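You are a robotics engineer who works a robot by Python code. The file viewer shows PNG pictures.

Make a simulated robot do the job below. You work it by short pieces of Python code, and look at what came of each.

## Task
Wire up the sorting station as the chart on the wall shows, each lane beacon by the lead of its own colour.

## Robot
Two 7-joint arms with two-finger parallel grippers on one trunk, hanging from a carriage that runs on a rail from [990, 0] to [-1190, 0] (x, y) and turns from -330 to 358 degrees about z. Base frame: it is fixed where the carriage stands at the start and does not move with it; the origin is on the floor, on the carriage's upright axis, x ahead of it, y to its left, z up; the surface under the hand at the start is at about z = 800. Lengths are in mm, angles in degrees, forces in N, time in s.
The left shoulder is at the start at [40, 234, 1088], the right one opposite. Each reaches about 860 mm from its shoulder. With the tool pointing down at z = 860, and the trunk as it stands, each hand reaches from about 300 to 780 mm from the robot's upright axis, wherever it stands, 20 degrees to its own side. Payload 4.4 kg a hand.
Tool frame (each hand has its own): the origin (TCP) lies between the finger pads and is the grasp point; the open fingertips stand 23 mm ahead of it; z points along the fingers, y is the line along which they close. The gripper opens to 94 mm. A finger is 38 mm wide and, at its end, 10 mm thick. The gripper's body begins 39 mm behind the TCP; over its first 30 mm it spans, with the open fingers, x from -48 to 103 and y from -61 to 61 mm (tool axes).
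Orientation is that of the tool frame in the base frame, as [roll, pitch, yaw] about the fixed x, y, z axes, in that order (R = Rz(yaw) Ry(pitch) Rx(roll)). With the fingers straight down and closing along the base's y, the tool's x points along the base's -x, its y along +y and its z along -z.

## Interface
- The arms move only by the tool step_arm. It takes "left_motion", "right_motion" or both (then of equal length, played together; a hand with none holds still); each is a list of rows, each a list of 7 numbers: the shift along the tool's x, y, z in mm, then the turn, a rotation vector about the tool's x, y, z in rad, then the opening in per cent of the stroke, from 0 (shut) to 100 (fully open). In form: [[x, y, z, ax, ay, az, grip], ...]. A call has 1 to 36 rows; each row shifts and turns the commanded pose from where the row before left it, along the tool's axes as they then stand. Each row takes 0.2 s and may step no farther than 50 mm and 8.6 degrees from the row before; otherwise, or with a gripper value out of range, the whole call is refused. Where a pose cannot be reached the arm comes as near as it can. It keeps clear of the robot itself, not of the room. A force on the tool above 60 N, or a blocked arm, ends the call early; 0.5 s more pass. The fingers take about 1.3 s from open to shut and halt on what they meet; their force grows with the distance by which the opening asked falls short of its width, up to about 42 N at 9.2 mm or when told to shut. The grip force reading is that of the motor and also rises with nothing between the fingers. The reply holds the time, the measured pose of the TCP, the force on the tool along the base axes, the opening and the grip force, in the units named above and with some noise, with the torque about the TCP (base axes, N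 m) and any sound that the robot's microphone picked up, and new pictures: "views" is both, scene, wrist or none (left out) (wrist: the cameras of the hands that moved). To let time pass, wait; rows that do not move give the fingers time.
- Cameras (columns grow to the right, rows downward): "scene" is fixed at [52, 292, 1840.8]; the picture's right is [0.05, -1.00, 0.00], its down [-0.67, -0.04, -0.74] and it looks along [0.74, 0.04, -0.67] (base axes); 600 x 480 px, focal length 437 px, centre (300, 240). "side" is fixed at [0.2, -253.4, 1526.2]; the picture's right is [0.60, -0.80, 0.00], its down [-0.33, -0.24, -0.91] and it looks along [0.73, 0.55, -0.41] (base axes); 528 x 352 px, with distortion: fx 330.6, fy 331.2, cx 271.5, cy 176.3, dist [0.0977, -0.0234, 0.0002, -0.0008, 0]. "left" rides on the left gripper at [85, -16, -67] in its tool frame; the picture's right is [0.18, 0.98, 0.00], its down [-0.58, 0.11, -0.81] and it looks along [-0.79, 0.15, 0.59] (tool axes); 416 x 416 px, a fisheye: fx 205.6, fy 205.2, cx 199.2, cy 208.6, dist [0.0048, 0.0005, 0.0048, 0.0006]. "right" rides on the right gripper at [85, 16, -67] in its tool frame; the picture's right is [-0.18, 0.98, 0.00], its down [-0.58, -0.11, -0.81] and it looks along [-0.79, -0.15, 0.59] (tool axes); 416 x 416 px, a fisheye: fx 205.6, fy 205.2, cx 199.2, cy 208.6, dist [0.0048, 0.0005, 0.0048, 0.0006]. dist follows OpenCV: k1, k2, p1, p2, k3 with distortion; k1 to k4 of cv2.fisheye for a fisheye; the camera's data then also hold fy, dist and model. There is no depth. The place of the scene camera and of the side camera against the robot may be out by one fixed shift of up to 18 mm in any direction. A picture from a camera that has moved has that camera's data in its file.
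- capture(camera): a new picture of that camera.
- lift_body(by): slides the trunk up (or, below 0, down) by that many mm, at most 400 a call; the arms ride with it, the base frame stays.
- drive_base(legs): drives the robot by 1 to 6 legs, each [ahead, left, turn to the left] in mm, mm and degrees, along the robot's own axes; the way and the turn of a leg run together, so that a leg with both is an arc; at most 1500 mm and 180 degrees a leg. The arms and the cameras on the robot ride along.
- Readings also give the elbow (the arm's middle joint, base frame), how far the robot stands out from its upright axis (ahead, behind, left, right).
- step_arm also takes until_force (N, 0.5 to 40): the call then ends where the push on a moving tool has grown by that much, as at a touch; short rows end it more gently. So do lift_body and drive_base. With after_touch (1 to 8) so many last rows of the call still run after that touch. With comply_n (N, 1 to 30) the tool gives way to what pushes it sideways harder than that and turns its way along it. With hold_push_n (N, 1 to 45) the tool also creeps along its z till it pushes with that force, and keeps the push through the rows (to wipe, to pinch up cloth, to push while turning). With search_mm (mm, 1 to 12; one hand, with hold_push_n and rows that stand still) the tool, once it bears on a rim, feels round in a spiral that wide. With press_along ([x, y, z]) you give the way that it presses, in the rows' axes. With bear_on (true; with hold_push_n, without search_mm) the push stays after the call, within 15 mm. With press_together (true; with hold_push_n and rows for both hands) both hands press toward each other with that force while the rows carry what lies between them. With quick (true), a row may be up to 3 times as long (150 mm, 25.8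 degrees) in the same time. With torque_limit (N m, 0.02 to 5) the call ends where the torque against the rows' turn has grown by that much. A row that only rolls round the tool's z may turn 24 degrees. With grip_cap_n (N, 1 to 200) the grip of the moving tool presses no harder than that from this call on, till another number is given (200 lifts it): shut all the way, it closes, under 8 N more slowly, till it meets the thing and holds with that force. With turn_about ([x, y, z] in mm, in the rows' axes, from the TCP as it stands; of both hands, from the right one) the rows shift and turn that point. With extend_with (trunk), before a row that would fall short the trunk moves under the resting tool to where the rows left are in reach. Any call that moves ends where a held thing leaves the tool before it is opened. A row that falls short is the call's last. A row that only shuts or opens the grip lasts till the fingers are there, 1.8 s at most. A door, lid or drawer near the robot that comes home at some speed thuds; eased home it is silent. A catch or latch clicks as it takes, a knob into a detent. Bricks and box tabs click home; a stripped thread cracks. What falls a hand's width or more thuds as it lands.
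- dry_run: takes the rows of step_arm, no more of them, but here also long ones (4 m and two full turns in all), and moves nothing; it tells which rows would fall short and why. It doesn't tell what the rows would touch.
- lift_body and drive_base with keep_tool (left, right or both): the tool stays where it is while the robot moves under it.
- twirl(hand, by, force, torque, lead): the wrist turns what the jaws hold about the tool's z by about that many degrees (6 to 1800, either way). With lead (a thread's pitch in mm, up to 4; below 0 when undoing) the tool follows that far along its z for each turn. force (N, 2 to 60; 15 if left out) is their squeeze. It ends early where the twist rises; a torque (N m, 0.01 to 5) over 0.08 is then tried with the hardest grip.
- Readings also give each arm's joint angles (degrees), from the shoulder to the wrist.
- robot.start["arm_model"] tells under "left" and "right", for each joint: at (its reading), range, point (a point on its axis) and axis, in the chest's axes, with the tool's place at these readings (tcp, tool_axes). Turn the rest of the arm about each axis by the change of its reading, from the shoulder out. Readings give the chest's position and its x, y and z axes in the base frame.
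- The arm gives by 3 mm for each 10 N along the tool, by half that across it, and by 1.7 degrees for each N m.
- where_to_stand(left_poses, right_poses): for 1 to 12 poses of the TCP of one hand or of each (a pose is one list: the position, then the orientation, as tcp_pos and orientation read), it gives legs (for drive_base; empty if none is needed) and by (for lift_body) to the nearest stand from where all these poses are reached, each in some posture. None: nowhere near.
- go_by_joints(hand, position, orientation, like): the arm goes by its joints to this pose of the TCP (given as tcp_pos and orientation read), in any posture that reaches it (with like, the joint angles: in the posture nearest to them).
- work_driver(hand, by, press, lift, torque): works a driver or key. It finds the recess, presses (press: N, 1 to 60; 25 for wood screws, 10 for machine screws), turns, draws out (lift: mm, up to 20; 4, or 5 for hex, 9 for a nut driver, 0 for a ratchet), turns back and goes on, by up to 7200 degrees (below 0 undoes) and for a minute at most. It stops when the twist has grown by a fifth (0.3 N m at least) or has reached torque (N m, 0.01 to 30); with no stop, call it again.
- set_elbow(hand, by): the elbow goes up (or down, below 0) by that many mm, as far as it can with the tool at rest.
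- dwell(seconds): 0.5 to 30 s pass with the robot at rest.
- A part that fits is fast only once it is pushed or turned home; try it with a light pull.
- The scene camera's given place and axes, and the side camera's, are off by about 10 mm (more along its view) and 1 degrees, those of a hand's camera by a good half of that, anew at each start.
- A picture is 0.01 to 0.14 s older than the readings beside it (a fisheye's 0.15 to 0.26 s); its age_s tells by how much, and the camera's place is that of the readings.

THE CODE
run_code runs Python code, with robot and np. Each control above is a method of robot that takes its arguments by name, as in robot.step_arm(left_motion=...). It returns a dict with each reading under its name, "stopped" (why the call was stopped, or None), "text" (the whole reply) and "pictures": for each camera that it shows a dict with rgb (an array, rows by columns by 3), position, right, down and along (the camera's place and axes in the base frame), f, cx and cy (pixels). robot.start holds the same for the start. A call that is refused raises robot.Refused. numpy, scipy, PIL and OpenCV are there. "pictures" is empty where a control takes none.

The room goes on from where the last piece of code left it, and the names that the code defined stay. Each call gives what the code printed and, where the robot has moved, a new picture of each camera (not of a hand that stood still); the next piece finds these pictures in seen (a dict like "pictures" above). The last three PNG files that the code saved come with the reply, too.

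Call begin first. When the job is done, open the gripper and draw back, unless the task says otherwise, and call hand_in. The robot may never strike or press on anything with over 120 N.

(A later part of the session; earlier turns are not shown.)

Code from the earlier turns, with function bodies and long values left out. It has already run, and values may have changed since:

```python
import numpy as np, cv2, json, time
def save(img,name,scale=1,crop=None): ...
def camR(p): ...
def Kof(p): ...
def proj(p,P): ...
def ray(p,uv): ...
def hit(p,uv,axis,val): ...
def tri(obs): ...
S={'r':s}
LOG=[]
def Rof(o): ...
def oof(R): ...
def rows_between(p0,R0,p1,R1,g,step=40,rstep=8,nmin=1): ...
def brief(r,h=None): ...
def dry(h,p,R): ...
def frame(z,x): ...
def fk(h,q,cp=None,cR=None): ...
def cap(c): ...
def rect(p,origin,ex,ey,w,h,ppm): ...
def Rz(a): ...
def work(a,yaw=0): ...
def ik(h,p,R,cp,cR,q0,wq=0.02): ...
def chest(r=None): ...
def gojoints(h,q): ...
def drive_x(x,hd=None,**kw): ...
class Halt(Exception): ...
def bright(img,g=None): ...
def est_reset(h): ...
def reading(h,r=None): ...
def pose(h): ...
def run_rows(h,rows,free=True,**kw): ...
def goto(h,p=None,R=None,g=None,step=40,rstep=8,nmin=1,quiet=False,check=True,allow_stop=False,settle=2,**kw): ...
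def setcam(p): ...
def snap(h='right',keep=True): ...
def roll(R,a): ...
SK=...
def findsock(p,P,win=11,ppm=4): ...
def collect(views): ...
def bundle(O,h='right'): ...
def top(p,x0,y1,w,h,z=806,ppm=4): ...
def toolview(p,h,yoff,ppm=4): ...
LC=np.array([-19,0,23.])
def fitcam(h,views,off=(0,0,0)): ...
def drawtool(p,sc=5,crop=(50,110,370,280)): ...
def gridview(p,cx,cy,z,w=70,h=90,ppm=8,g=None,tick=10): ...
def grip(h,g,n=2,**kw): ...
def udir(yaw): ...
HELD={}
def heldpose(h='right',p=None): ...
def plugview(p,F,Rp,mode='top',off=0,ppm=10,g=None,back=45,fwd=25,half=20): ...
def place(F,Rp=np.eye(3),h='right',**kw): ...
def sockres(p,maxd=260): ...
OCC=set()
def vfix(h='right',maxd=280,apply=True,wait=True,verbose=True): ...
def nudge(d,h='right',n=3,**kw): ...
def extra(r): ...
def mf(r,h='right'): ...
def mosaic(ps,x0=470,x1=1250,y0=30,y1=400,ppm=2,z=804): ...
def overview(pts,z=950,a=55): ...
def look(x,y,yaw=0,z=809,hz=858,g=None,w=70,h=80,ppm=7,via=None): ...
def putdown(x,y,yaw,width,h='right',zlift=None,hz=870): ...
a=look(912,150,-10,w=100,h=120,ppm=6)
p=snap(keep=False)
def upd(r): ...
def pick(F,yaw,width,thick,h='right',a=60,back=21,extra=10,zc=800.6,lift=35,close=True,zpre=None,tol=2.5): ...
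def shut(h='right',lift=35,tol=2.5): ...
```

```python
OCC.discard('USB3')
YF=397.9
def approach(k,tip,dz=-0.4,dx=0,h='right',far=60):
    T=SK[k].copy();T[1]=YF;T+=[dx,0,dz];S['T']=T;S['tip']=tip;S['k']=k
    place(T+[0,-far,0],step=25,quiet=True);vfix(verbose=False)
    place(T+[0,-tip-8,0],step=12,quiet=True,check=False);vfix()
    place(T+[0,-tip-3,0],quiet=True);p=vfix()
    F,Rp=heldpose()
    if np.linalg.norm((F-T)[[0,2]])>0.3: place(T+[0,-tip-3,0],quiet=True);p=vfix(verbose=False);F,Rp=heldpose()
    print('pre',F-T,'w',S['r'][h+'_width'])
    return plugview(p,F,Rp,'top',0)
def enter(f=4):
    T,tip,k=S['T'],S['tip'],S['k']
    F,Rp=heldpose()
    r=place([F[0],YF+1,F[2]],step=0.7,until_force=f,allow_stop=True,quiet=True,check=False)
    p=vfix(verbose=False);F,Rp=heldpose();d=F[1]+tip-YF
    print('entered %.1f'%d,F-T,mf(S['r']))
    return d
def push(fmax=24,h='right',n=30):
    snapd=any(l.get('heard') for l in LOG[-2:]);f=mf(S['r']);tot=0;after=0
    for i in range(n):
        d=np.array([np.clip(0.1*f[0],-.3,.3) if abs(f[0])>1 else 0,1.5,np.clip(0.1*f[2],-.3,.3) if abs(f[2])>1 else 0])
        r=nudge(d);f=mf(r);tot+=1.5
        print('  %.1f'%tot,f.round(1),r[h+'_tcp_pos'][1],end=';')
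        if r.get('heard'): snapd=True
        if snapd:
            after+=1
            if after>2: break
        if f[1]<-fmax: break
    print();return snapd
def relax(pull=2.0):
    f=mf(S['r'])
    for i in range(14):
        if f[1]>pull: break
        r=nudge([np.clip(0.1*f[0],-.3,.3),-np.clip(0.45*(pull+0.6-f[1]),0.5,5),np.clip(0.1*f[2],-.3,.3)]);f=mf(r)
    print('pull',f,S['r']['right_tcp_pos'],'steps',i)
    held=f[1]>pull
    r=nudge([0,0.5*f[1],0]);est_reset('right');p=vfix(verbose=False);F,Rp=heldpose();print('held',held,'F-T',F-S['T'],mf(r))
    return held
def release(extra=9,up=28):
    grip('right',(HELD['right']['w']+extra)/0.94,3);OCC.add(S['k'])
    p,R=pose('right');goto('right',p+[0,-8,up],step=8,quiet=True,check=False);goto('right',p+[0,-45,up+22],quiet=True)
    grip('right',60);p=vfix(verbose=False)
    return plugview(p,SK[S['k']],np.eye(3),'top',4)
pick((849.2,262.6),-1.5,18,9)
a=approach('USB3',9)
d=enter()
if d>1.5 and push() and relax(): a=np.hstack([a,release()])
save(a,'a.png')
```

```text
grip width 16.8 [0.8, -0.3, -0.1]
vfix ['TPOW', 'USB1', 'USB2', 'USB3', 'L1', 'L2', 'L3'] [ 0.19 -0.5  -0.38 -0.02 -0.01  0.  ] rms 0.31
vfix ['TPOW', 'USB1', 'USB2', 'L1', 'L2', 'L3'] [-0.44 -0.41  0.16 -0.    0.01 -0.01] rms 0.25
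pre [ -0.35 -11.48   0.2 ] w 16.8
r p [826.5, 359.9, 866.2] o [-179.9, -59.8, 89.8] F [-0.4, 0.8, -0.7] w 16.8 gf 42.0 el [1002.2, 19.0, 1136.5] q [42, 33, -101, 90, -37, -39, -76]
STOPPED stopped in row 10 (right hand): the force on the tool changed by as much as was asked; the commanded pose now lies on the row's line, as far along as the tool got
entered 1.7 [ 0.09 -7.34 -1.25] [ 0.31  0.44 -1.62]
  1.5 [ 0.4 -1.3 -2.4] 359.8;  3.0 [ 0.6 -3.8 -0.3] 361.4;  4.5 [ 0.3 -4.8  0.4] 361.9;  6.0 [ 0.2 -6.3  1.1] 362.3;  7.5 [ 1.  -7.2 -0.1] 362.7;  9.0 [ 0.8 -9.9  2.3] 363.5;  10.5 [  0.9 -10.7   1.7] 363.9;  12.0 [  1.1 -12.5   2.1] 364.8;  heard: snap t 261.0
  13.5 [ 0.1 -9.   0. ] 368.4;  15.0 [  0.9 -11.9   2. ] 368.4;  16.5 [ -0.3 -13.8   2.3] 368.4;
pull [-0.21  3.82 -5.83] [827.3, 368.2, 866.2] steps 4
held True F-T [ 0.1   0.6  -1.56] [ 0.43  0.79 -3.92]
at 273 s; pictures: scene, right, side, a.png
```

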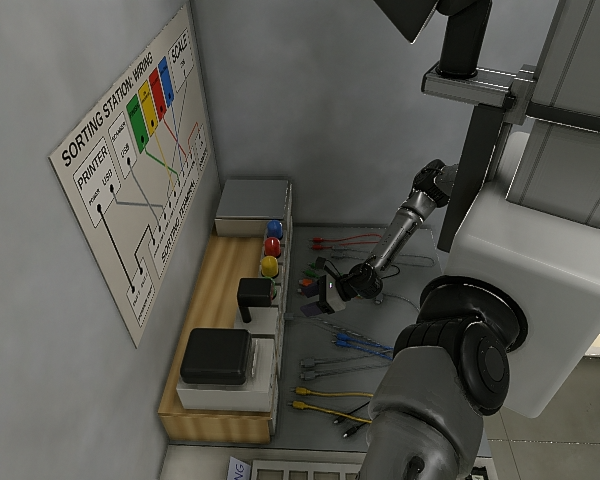

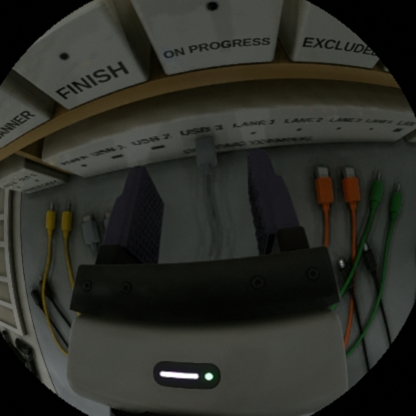

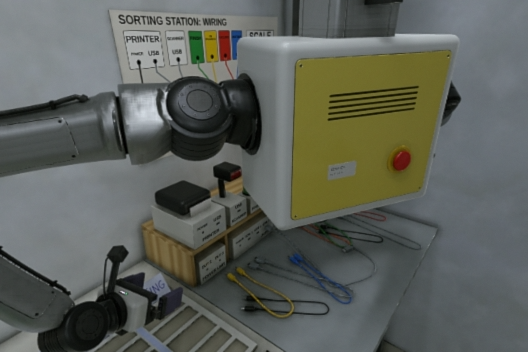

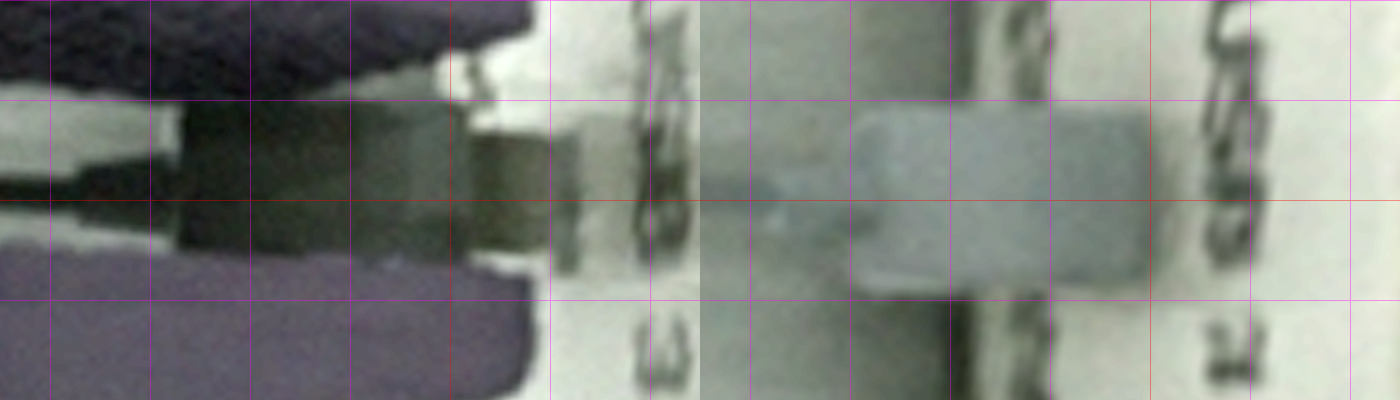

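```python
a=look(617,358,-3,z=807,w=60,h=70)
ims=[a];PV=[S['look']]
for dx,yw in[(-55,-20),(55,20)]:
    goto('right',[617+dx,325,862],work(60,yw),quiet=True);p=vfix(verbose=False);PV.append(p);ims.append(gridview(p,617,346,807,60,70,7))
save(np.hstack(ims),'a.png');print([p['position'] for p in PV])
```

```text
[array([629.87, 316.3 , 968.17]), array([572.27, 306.82, 973.01]), array([690.23, 319.34, 972.27])]
at 281 s; pictures: scene, right, side, a.png
```

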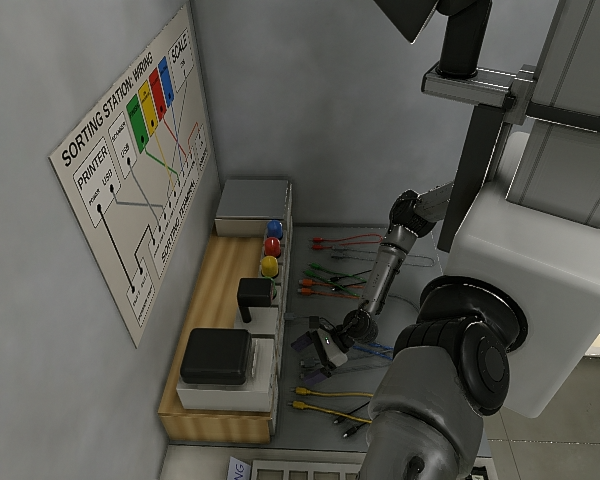

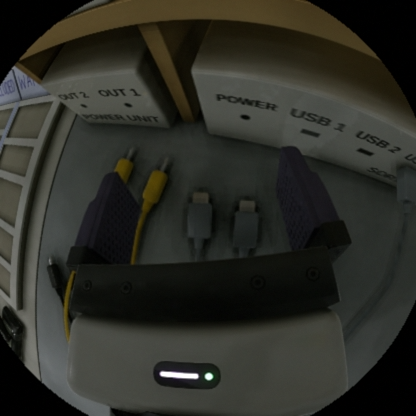

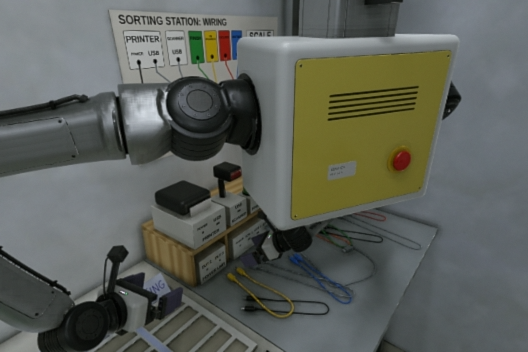

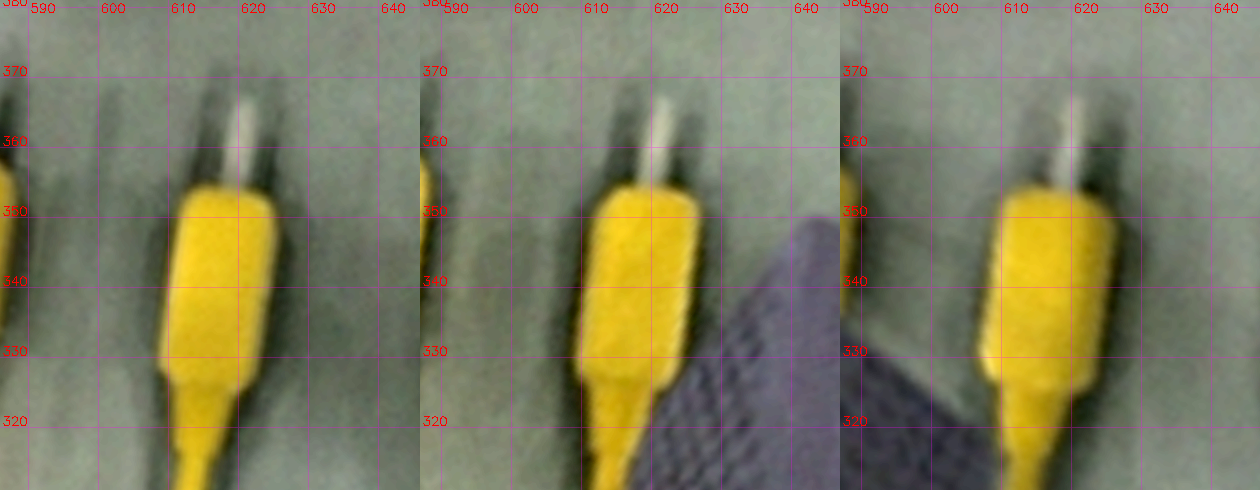

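```python
_pick=pick
def pick(F,yaw,width,thick,**kw):
    r=_pick(F,yaw,width,thick+2.6,**kw);HELD[kw.get('h','right')]['z0']=801.8+thick/2;return r
def carry(pts,yaw=0,step=25):
    for P in pts:
        r=place(P,Rz(yaw),step=step,quiet=True,until_force=5)
        if abs(r['right_width']-(HELD['right']['w']-1))>2.5: raise Halt('width changed')
goto('right',[616,322,858],work(60,-7.7),quiet=True)
pick((619.3,353),-7.7,13.5,13.4,back=20.5,lift=20)
carry([(630,320,885),(874,320,885)])
a=approach('L1',14,dz=0)
save(a,'a.png')
```

```text
grip width 11.5 [0.3, -0.1, -0.2]
vfix ['TPOW', 'USB1', 'USB2', 'L1', 'L2', 'L3', 'L4'] [ 0.14  0.67 -0.11  0.01 -0.14  0.1 ] rms 0.52
vfix ['TPOW', 'USB1', 'USB2', 'L2', 'L3', 'L4'] [ 0.11 -0.24 -0.26 -0.01 -0.09  0.14] rms 0.33
pre [  0.06 -17.24  -0.19] w 11.5
at 307 s; pictures: scene, right, side, a.png
```

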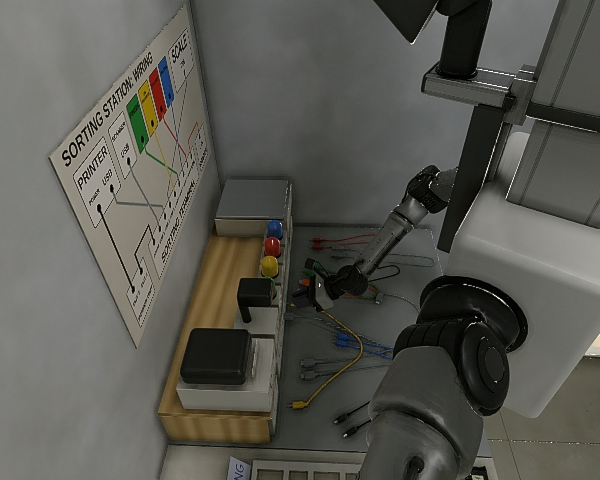

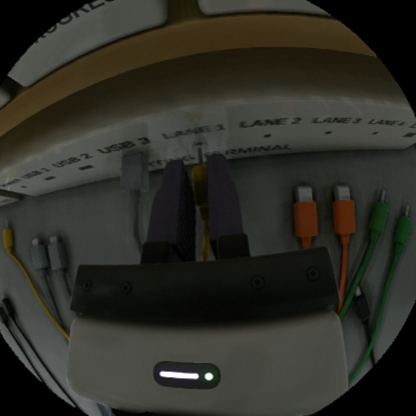

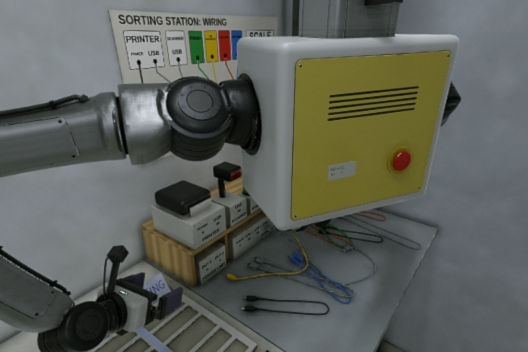

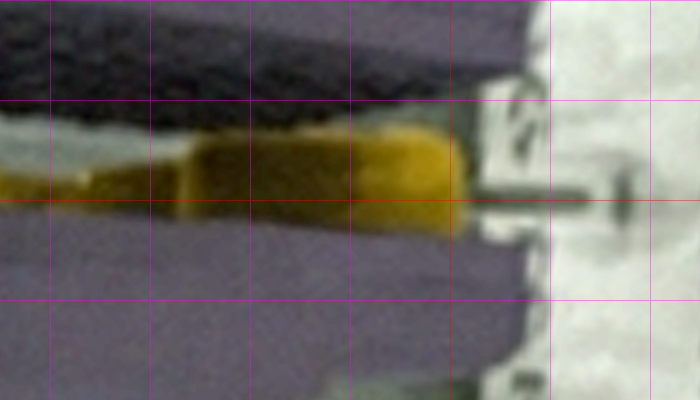

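```python
def finish():
    d=enter()
    if d<1.5: print('NOT IN');return None
    if not push(): print('NO SNAP');return None
    if not relax(): print('NOT HELD');return None
    return release()
a=finish()
if a is None:
    p=vfix(apply=False);F,Rp=heldpose(p=p);a=plugview(p,F,Rp)
save(a,'a.png')
```

```text
r p [876.7, 354.3, 864.4] o [179.8, -60.2, 90.4] F [-0.2, -0.3, 1.0] w 11.5 gf 42.2 el [1022.3, 6.4, 1150.8] q [43, 37, -101, 88, -42, -34, -69]
STOPPED stopped in row 10 (right hand): the force on the tool changed by as much as was asked; the commanded pose now lies on the row's line, as far along as the tool got
entered 1.0 [  0.33 -13.03  -0.32] [-0.17 -0.54  0.46]
NOT IN
vfix ['TPOW', 'USB1', 'USB2', 'L2', 'L3', 'L4'] [-0.13 -0.06 -0.05 -0.   -0.02 -0.01] rms 0.10
at 310 s; pictures: scene, right, side, a.png
```

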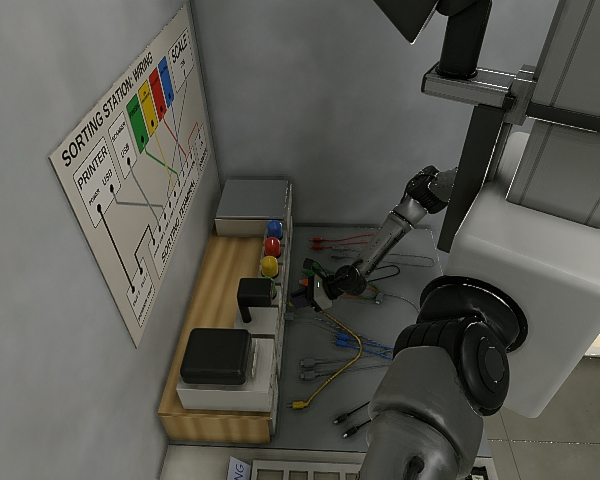

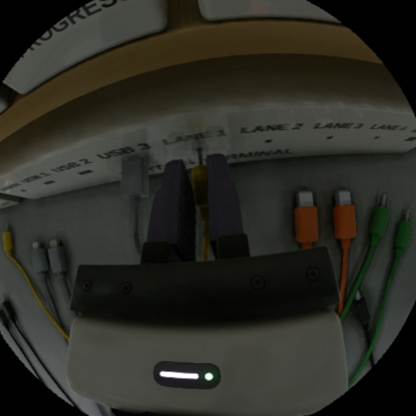

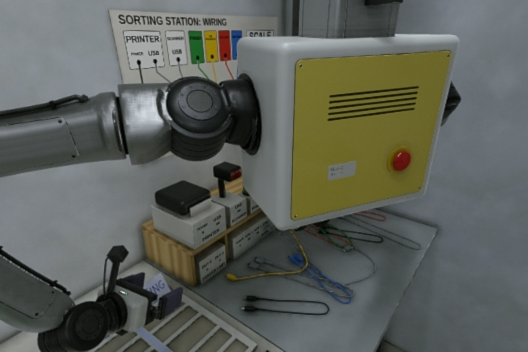

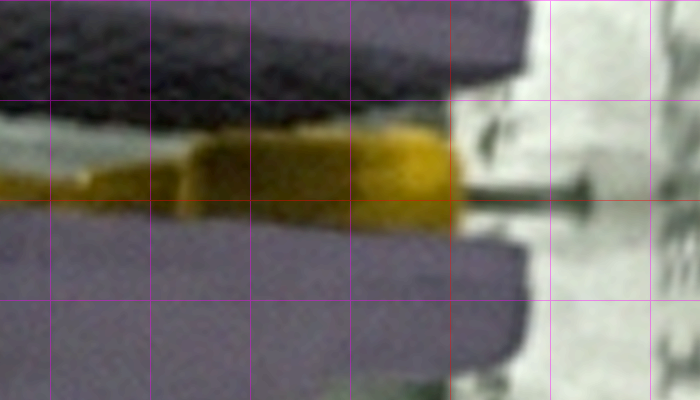

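```python
push(fmax=7)
p=vfix(apply=False);est_reset('right');p=vfix(apply=False);F,Rp=heldpose(p=p);print(F-S['T']);save(plugview(p,F,Rp),'a.png')
```

```text
1.5 [ 0.2 -3.2  1.3] 354.4;  3.0 [ 0.1 -5.1  2.3] 354.5;  4.5 [-1.  -5.   1.3] 358.5;  6.0 [-0.7 -3.3  1.7] 359.4;  7.5 [-1.5 -3.8  2. ] 360.9;  9.0 [-0.3 -4.5  2.6] 361.3;  10.5 [-0.2 -6.4  3. ] 362.7;  12.0 [-0.4 -6.7  2.1] 363.0;  13.5 [-1.  -9.6  3.5] 362.4;
vfix: no sockets
vfix ['TPOW', 'USB1', 'USB2', 'L2', 'L3', 'L4'] [-0.98  0.07 -1.41 -0.02  0.02  0.17] rms 0.60
[ 0.2  -4.97  0.66]
at 319 s; pictures: scene, right, side, a.png
```

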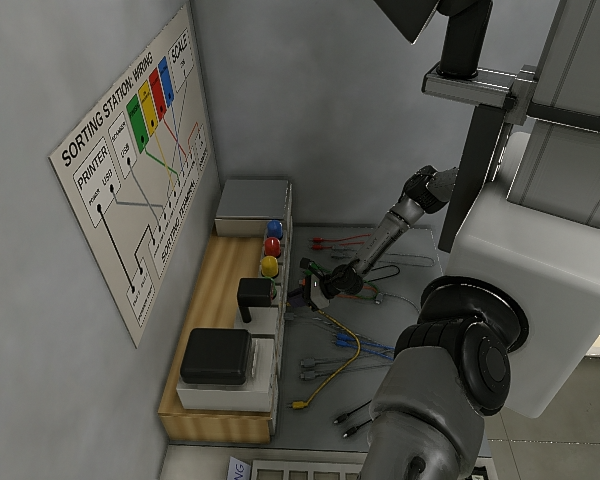

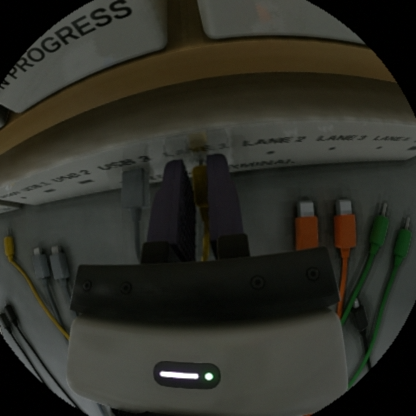

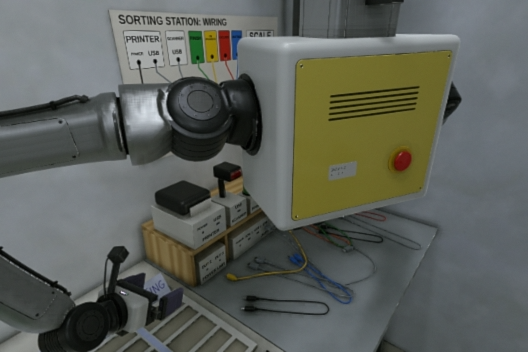

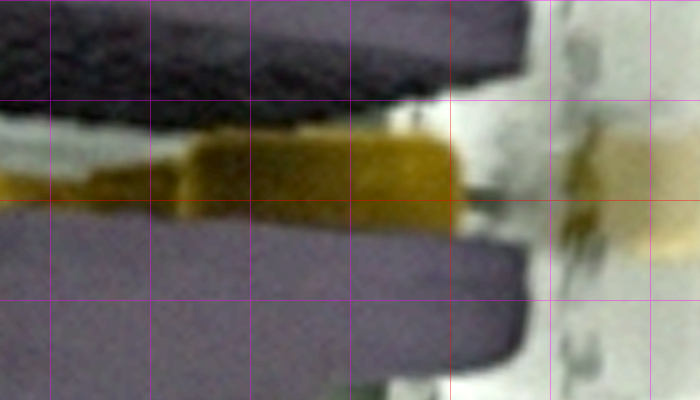

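```python
def finish2():
    if not push(): print('NO SNAP');return None
    if not relax(): print('NOT HELD');return None
    return release()
def show(a):
    if a is None:
        est_reset('right');p=vfix(apply=False);F,Rp=heldpose(p=p);print('F-T',F-S['T']);a=plugview(p,F,Rp)
    return a
save(show(finish2()),'a.png')
```

```text
1.5 [  0.  -10.8   3.9] 362.7;  3.0 [ -0.  -12.1   4.6] 364.2;  heard: snap t 322.1
  4.5 [ 0.8 -8.5  0.3] 366.9;  6.0 [  0.8 -11.3   1.4] 367.4;  7.5 [  0.5 -12.3   1.5] 367.4;
pull [ 0.37  2.16 -4.36] [875.0, 367.2, 864.6] steps 4
held True F-T [ 0.11 -0.2   0.56] [ 0.62  0.4  -3.17]
at 334 s; pictures: scene, right, side, a.png
```

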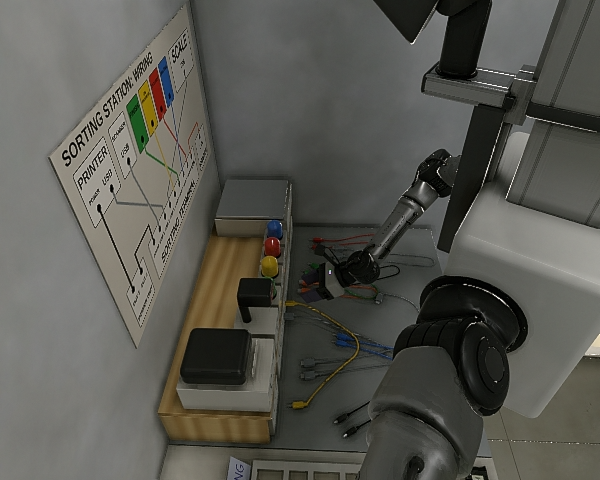

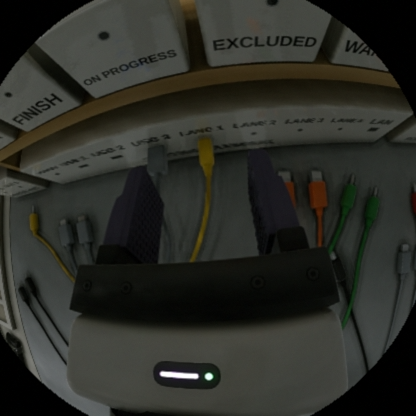

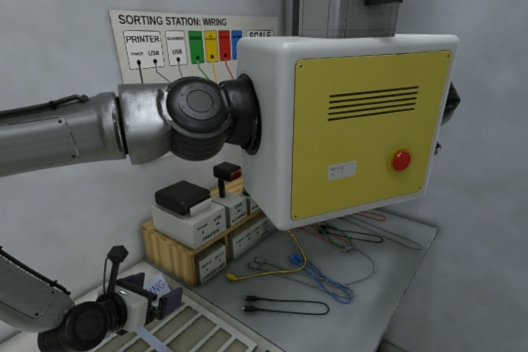

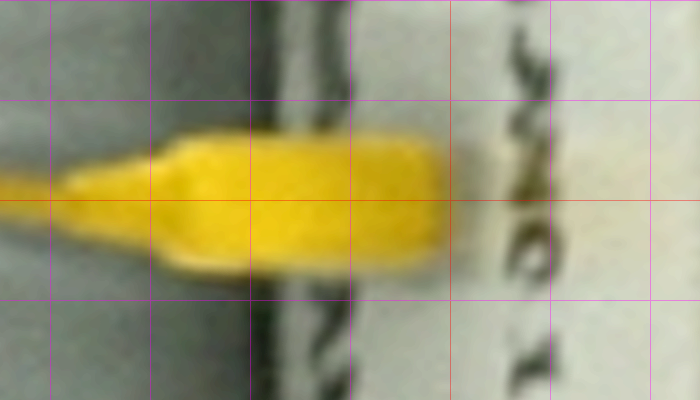

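```python
goto('right',[860,300,1000],work(70),quiet=True)
goto('right',[860,320,1180],work(90),g=100,quiet=True)
goto('right',[860,470,1195],work(95));upd(robot.dwell(seconds=0.5));p=snap(keep=False)
a=bright(rect(p,[520,630,1330],[1,0,0],[0,0,-1],700,190,2.2))
goto('right',[860,300,1180],work(85),quiet=True)
goto('right',[760,240,980],work(60),quiet=True)
b=look(590,352,25,z=808.5)
save(a,'a.png');save(b,'b.png')
```

```text
r p [858.9, 469.6, 1195.8] o [-0.8, -84.9, -89.2] F [-0.5, -0.4, 0.3] w 93.7 gf 0.2 el [1059.5, 55.8, 1238.8] q [61, 38, -89, 110, -42, -45, -74]
at 346 s; pictures: scene, right, side, a.png, b.png
```

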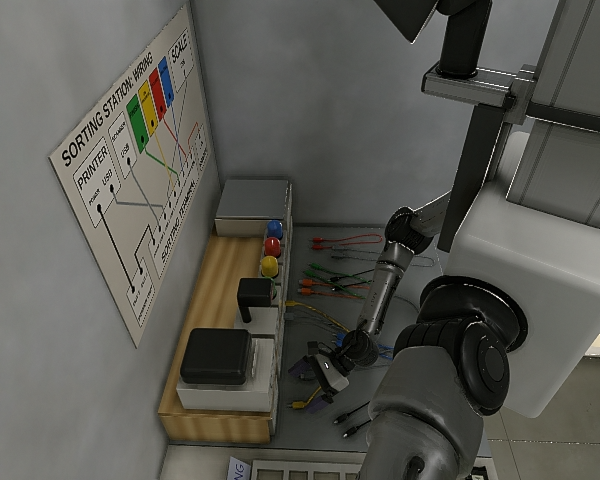

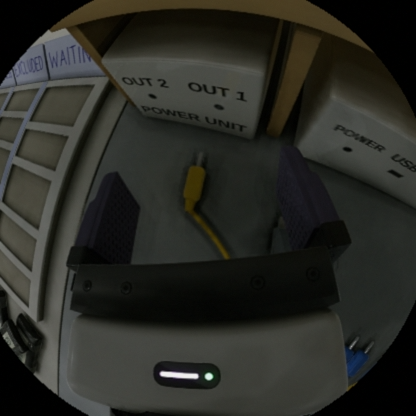

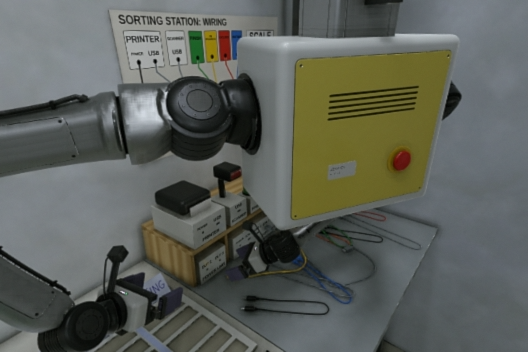

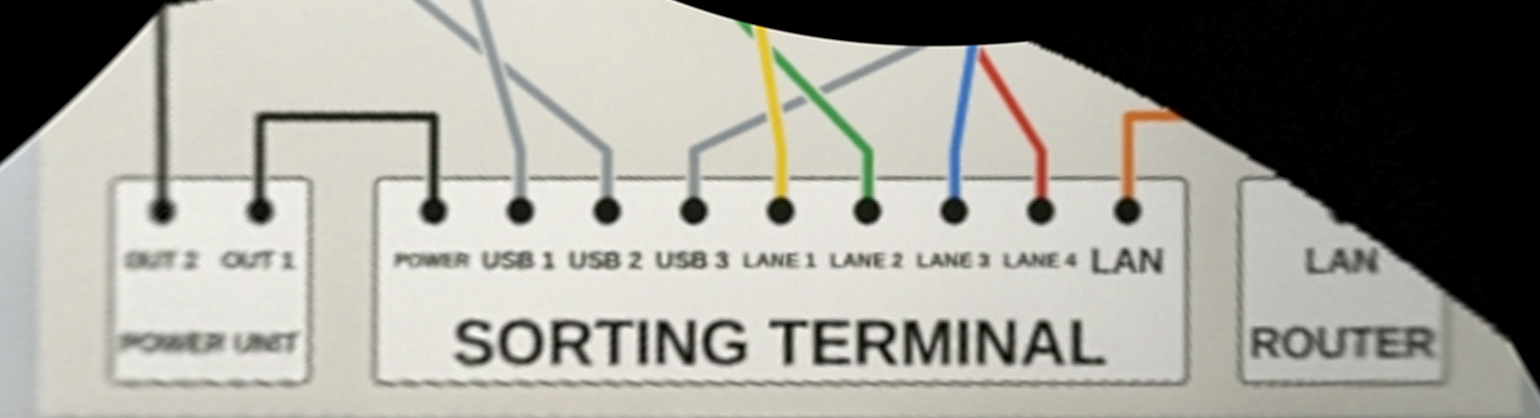

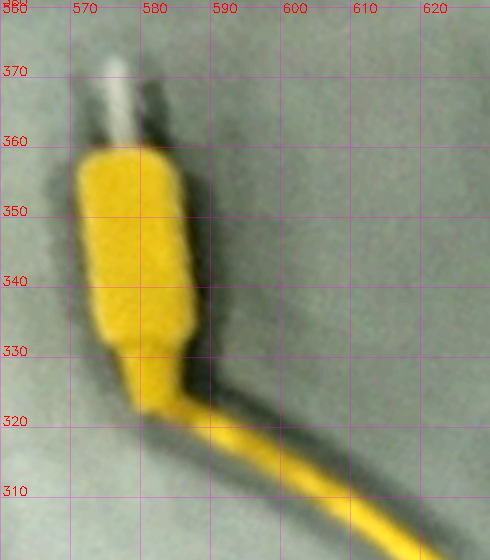

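```python
pick((578,358.6),5.5,13.5,13.4,back=20.5,lift=20)
carry([(590,320,890),(720,270,940),(848,290,978)])
a=approach('YEL',14,dz=0)
save(a,'a.png')
```

```text
grip width 11.7 [0.1, 0.5, 0.8]
vfix ['L2', 'SUSB', 'GRN', 'YEL', 'RED', 'BLU'] [-0.2   0.39 -0.31  0.05 -0.12  0.13] rms 0.49
vfix ['SUSB', 'GRN', 'RED', 'BLU'] [ 0.33 -0.15 -0.61 -0.02 -0.06  0.11] rms 0.42
pre [  0.28 -17.21   0.05] w 11.7
at 375 s; pictures: scene, right, side, a.png
```

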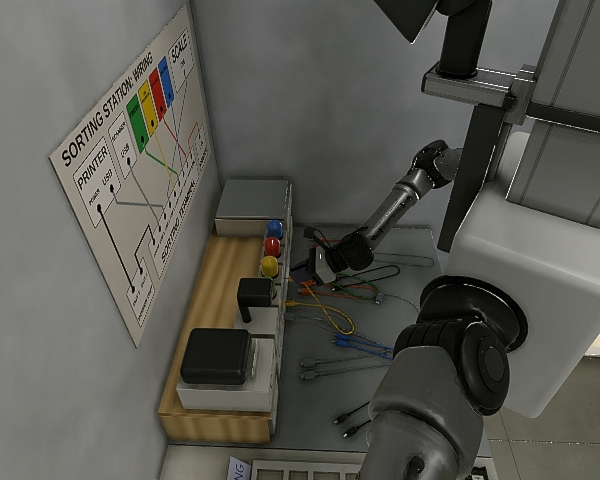

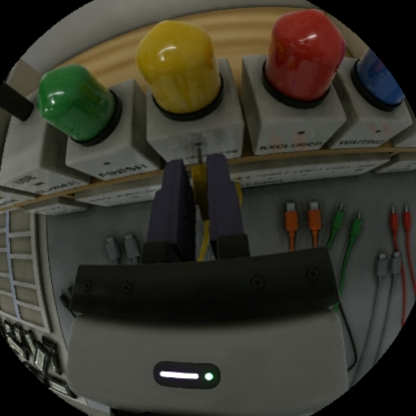

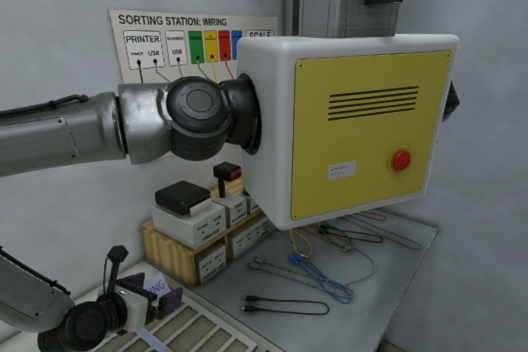

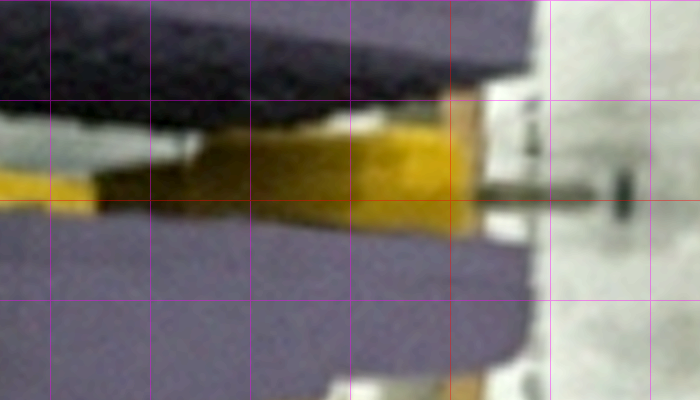

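```python
def Fread(h='right'):
    p,R=reading(h);return p+R@HELD[h]['F']
def push(fmax=24,h='right',n=30,rim=True):
    snapd=any(l.get('heard')=='snap' for l in LOG[-2:]);f=mf(S['r']);after=0;out=[]
    for i in range(n):
        d=np.array([np.clip(0.1*f[0],-.3,.3) if abs(f[0])>1 else 0,1.5,np.clip(0.1*f[2],-.3,.3) if abs(f[2])>1 else 0])
        r=nudge(d);f=mf(r);gap=YF-Fread()[1]
        out.append('%.1f(%.0f,%.0f,%.0f)'%(gap,*f))
        if r.get('heard'): snapd=True
        if snapd:
            after+=1
            if after>2: break
        if f[1]<-fmax or gap<-3: break
        if rim and gap>S['tip']-2.2 and f[1]<-8.5: print('on rim');break
    print(' '.join(out));return snapd
def enter(f=4):
    T,tip,k=S['T'],S['tip'],S['k']
    F,Rp=heldpose();p,R=pose('right')
    r=run_rows('right',rows_between(p,R,p+[0,YF+1-F[1],0],R,0,0.7),until_force=f)
    upd(robot.dwell(seconds=0.5));d=Fread()[1]+tip-YF;print('entered %.1f'%d,mf(S['r']));return d
def finish():
    enter();return finish2()
_release=release
def release(**kw):
    f=mf(S['r'])
    for i in range(4):
        if np.abs(f).max()<1.2: break
        f=mf(nudge(np.clip(f*[0.15,0.3,0.2],-1,1)))
    est_reset('right');return _release(**kw)
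save(show(finish()),'a.png')
```

```text
entered 1.0 [ 0.25 -2.08  1.05]
  heard: snap t 388.3
12.9(0,-4,1) 10.1(1,-2,1) 9.6(0,-3,1) 8.2(0,-3,1) 7.0(0,-4,2) 6.6(0,-6,2) 5.7(0,-8,3) 5.0(-0,-9,2) 4.5(0,-10,2) 5.1(0,-12,3) 1.5(1,-9,1) -0.2(2,-11,2) -0.3(2,-13,1)
pull [ 0.3   2.33 -4.23] [850.4, 367.8, 999.9] steps 3
held True F-T [ 0.43 -0.57  0.54] [ 0.36  0.98 -3.49]
at 401 s; pictures: scene, right, side, a.png
```

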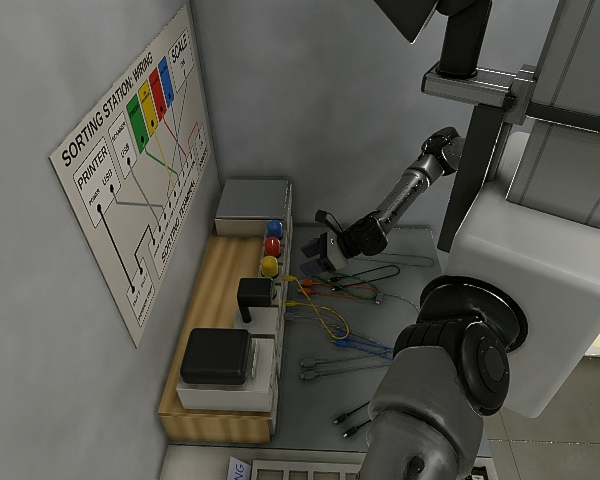

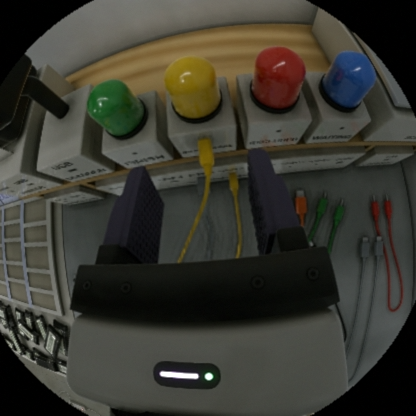

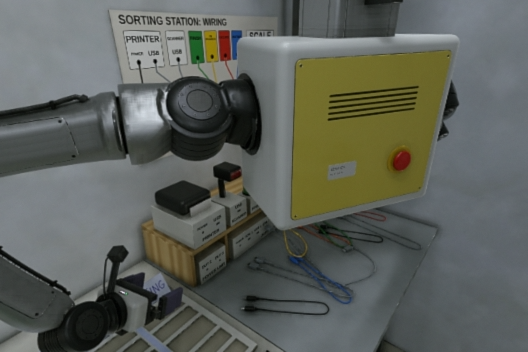

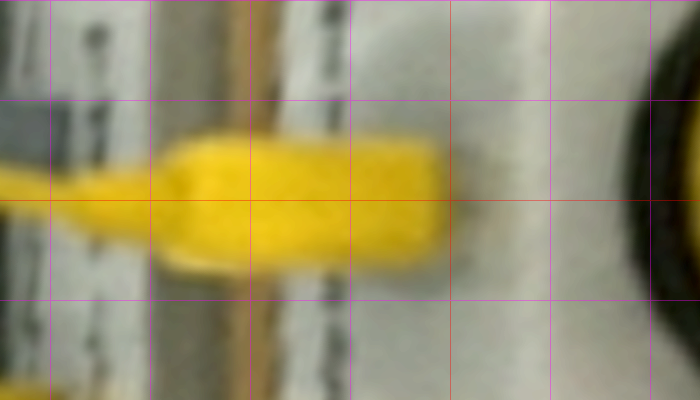

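```python
goto('right',[850,220,1010],quiet=True)
goto('right',[850,170,950],work(55),quiet=True)
ps=overview([(850,170),(1080,190),(1000,20),(780,20),(640,170)])
save(mosaic(ps,y0=-40),'a.png')
```

```text
at 414 s; pictures: scene, right, side, a.png
```

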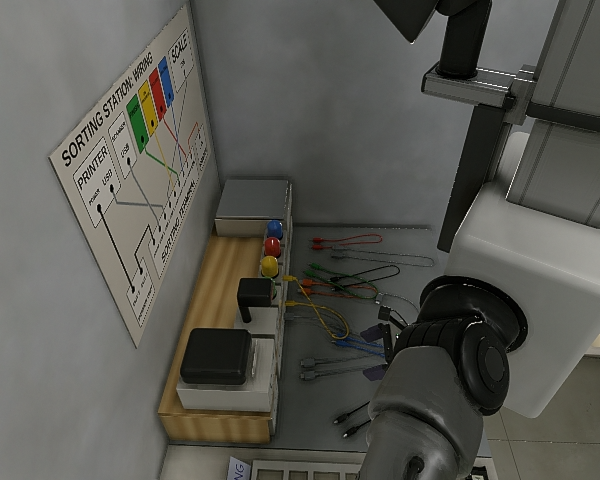

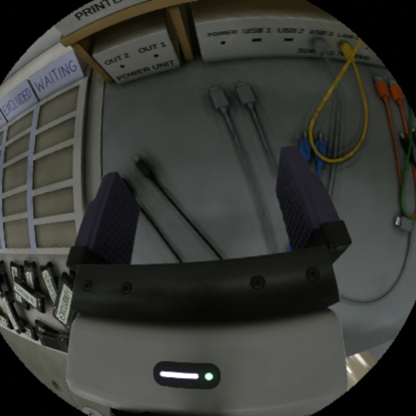

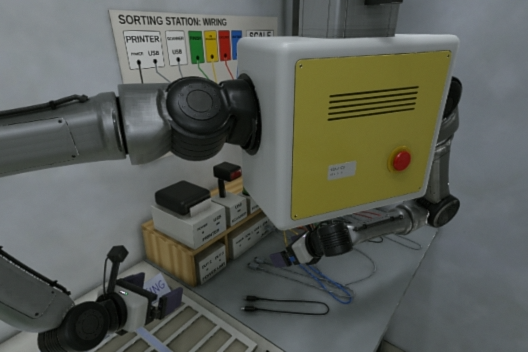

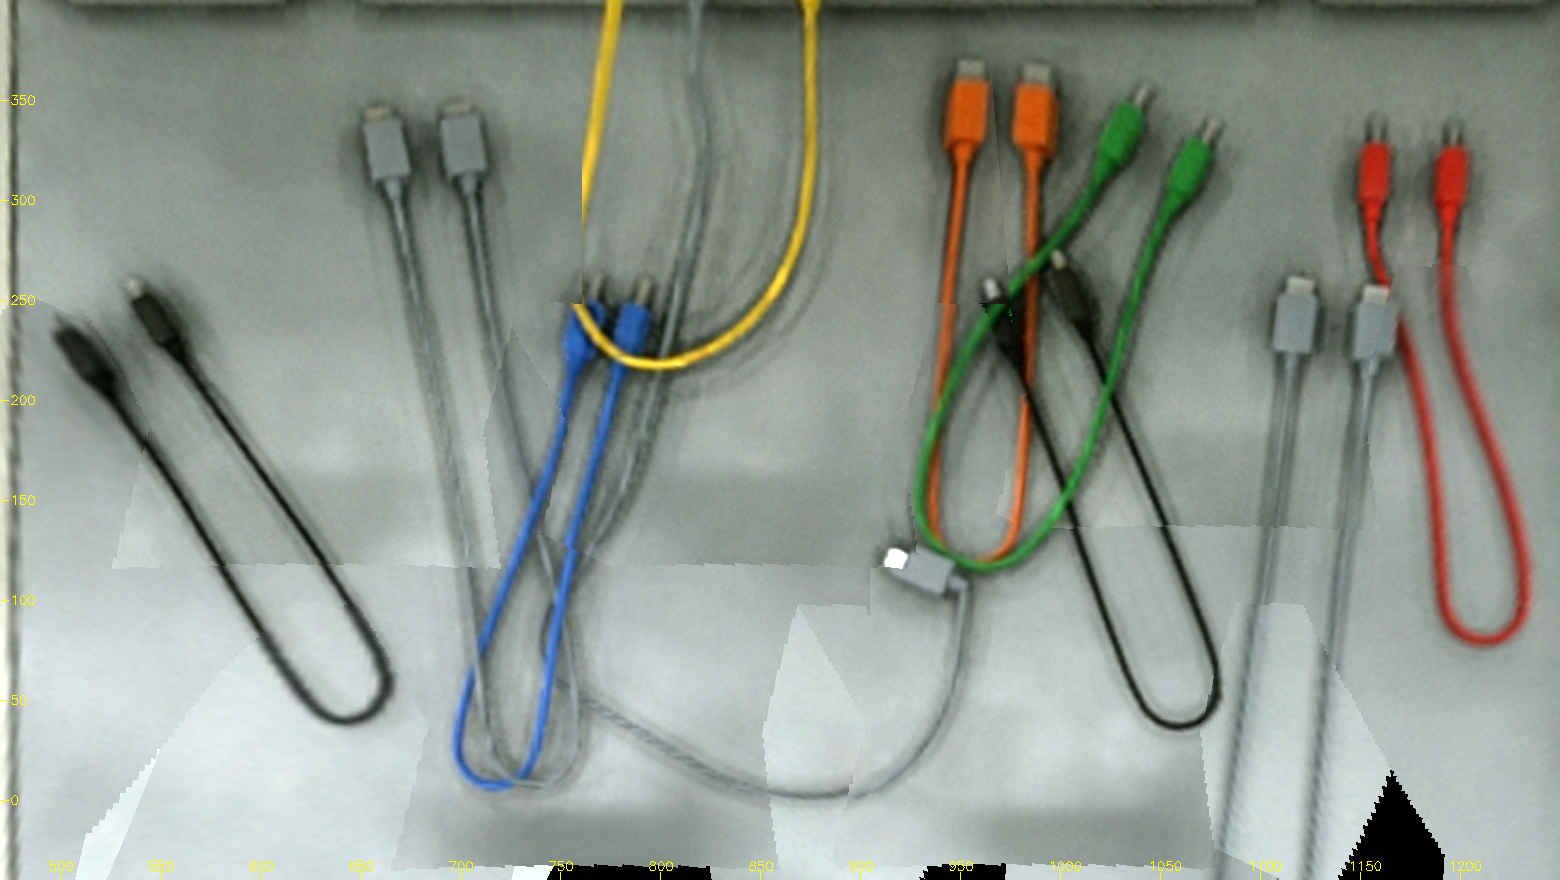

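```python
def look(x,y,yaw=0,z=809,hz=858,g=None,w=70,h=80,ppm=7,via=None,op=42):
    R=work(60,yaw);P=np.array([x,y,0.])-udir(yaw)*28;P[2]=hz
    p0,R0=pose('right')
    if np.linalg.norm((p0-P)[:2])>40:
        zt=max(via or 905,p0[2])
        if p0[2]<zt-5: goto('right',[p0[0],p0[1],zt],quiet=True)
        goto('right',[P[0],P[1],zt],R,g=op,quiet=True)
    grip('right',op,2)
    goto('right',P,R,quiet=True,step=20)
    p=vfix(verbose=False);S['look']=p
    c=np.array([x,y,0])-udir(yaw)*12
    return gridview(p,c[0],c[1],z,w,h,ppm,g)
a=look(660,340,9,z=810);b=look(699,340,5,z=810)
save(np.hstack([a,b]),'a.png')
```

```text
at 419 s; pictures: scene, right, side, a.png
```

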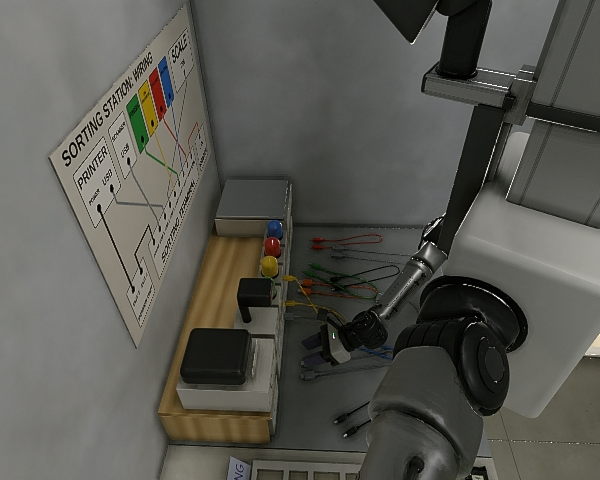

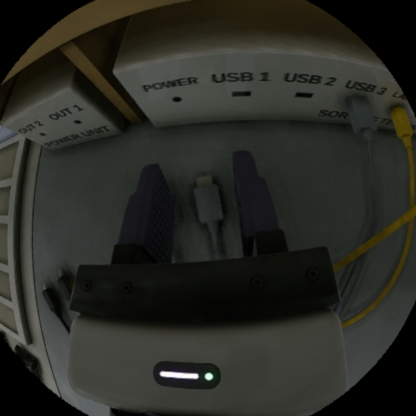

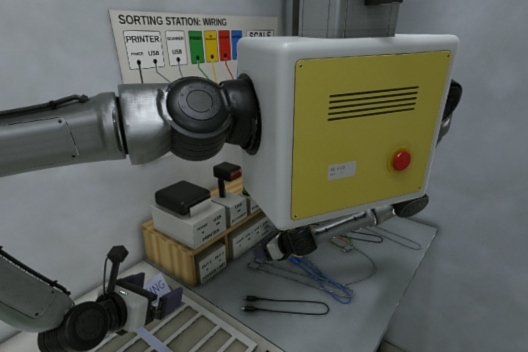

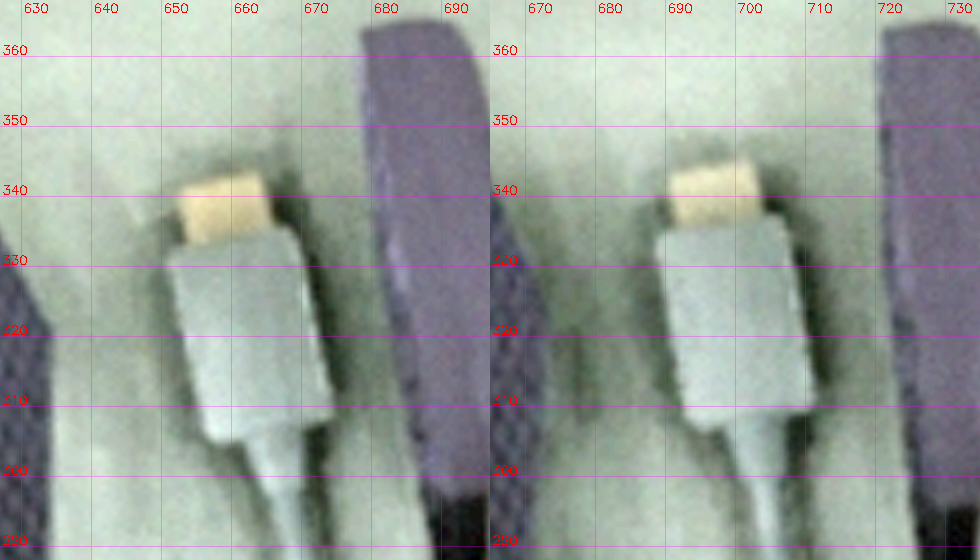

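```python
pick((697.8,336.2),9,18,9,lift=30)
a=approach('USB1',9,dz=0)
b=show(finish())
save(np.hstack([a,b]),'a.png')
```

```text
grip width 16.8 [0.5, -0.2, 0.3]
vfix ['OUT2', 'OUT1', 'TPOW', 'USB1', 'USB2'] [ 0.3   0.15  0.1   0.01 -0.01 -0.12] rms 0.34
vfix ['OUT2', 'OUT1', 'TPOW', 'USB2'] [-0.11  0.07 -0.52 -0.02 -0.05 -0.12] rms 0.38
pre [ -0.05 -12.08  -0.29] w 16.8
entered 2.5 [ 0.84 -1.73 -0.04]
  heard: snap t 442.8
6.2(1,-3,1) 6.5(1,-4,1) 6.0(1,-6,2) 6.2(1,-6,2) 5.7(2,-8,1) 5.3(2,-9,2) 4.3(2,-11,2) 3.8(2,-13,3) -0.2(1,-9,2) -0.3(1,-10,1) -0.3(0,-14,2)
pull [-0.42  2.04 -4.79] [730.9, 366.8, 866.0] steps 3
held True F-T [ 0.08 -0.53 -0.26] [ 0.25  0.56 -3.76]
at 456 s; pictures: scene, right, side, a.png
```

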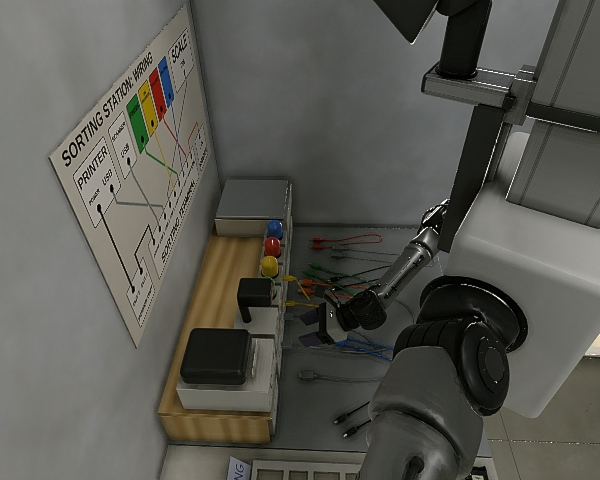

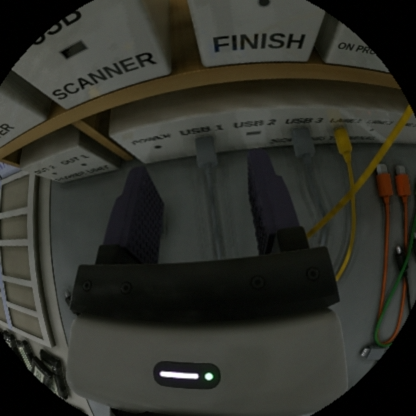

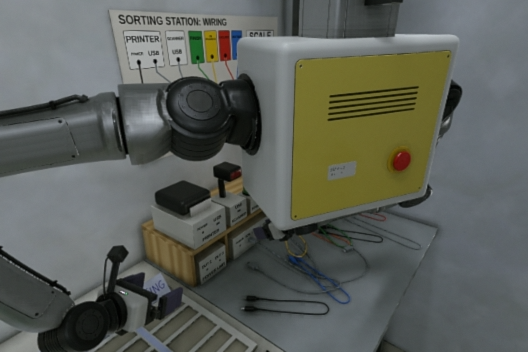

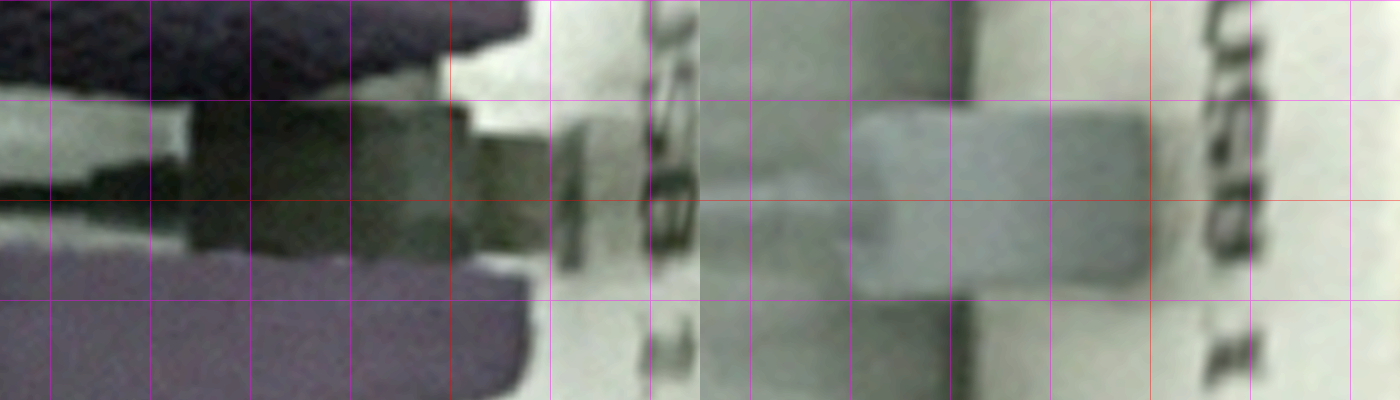

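```python
goto('right',[700,280,925],quiet=True)
save(look(660,334,10,z=810),'a.png')
```

```text
at 460 s; pictures: scene, right, side, a.png
```

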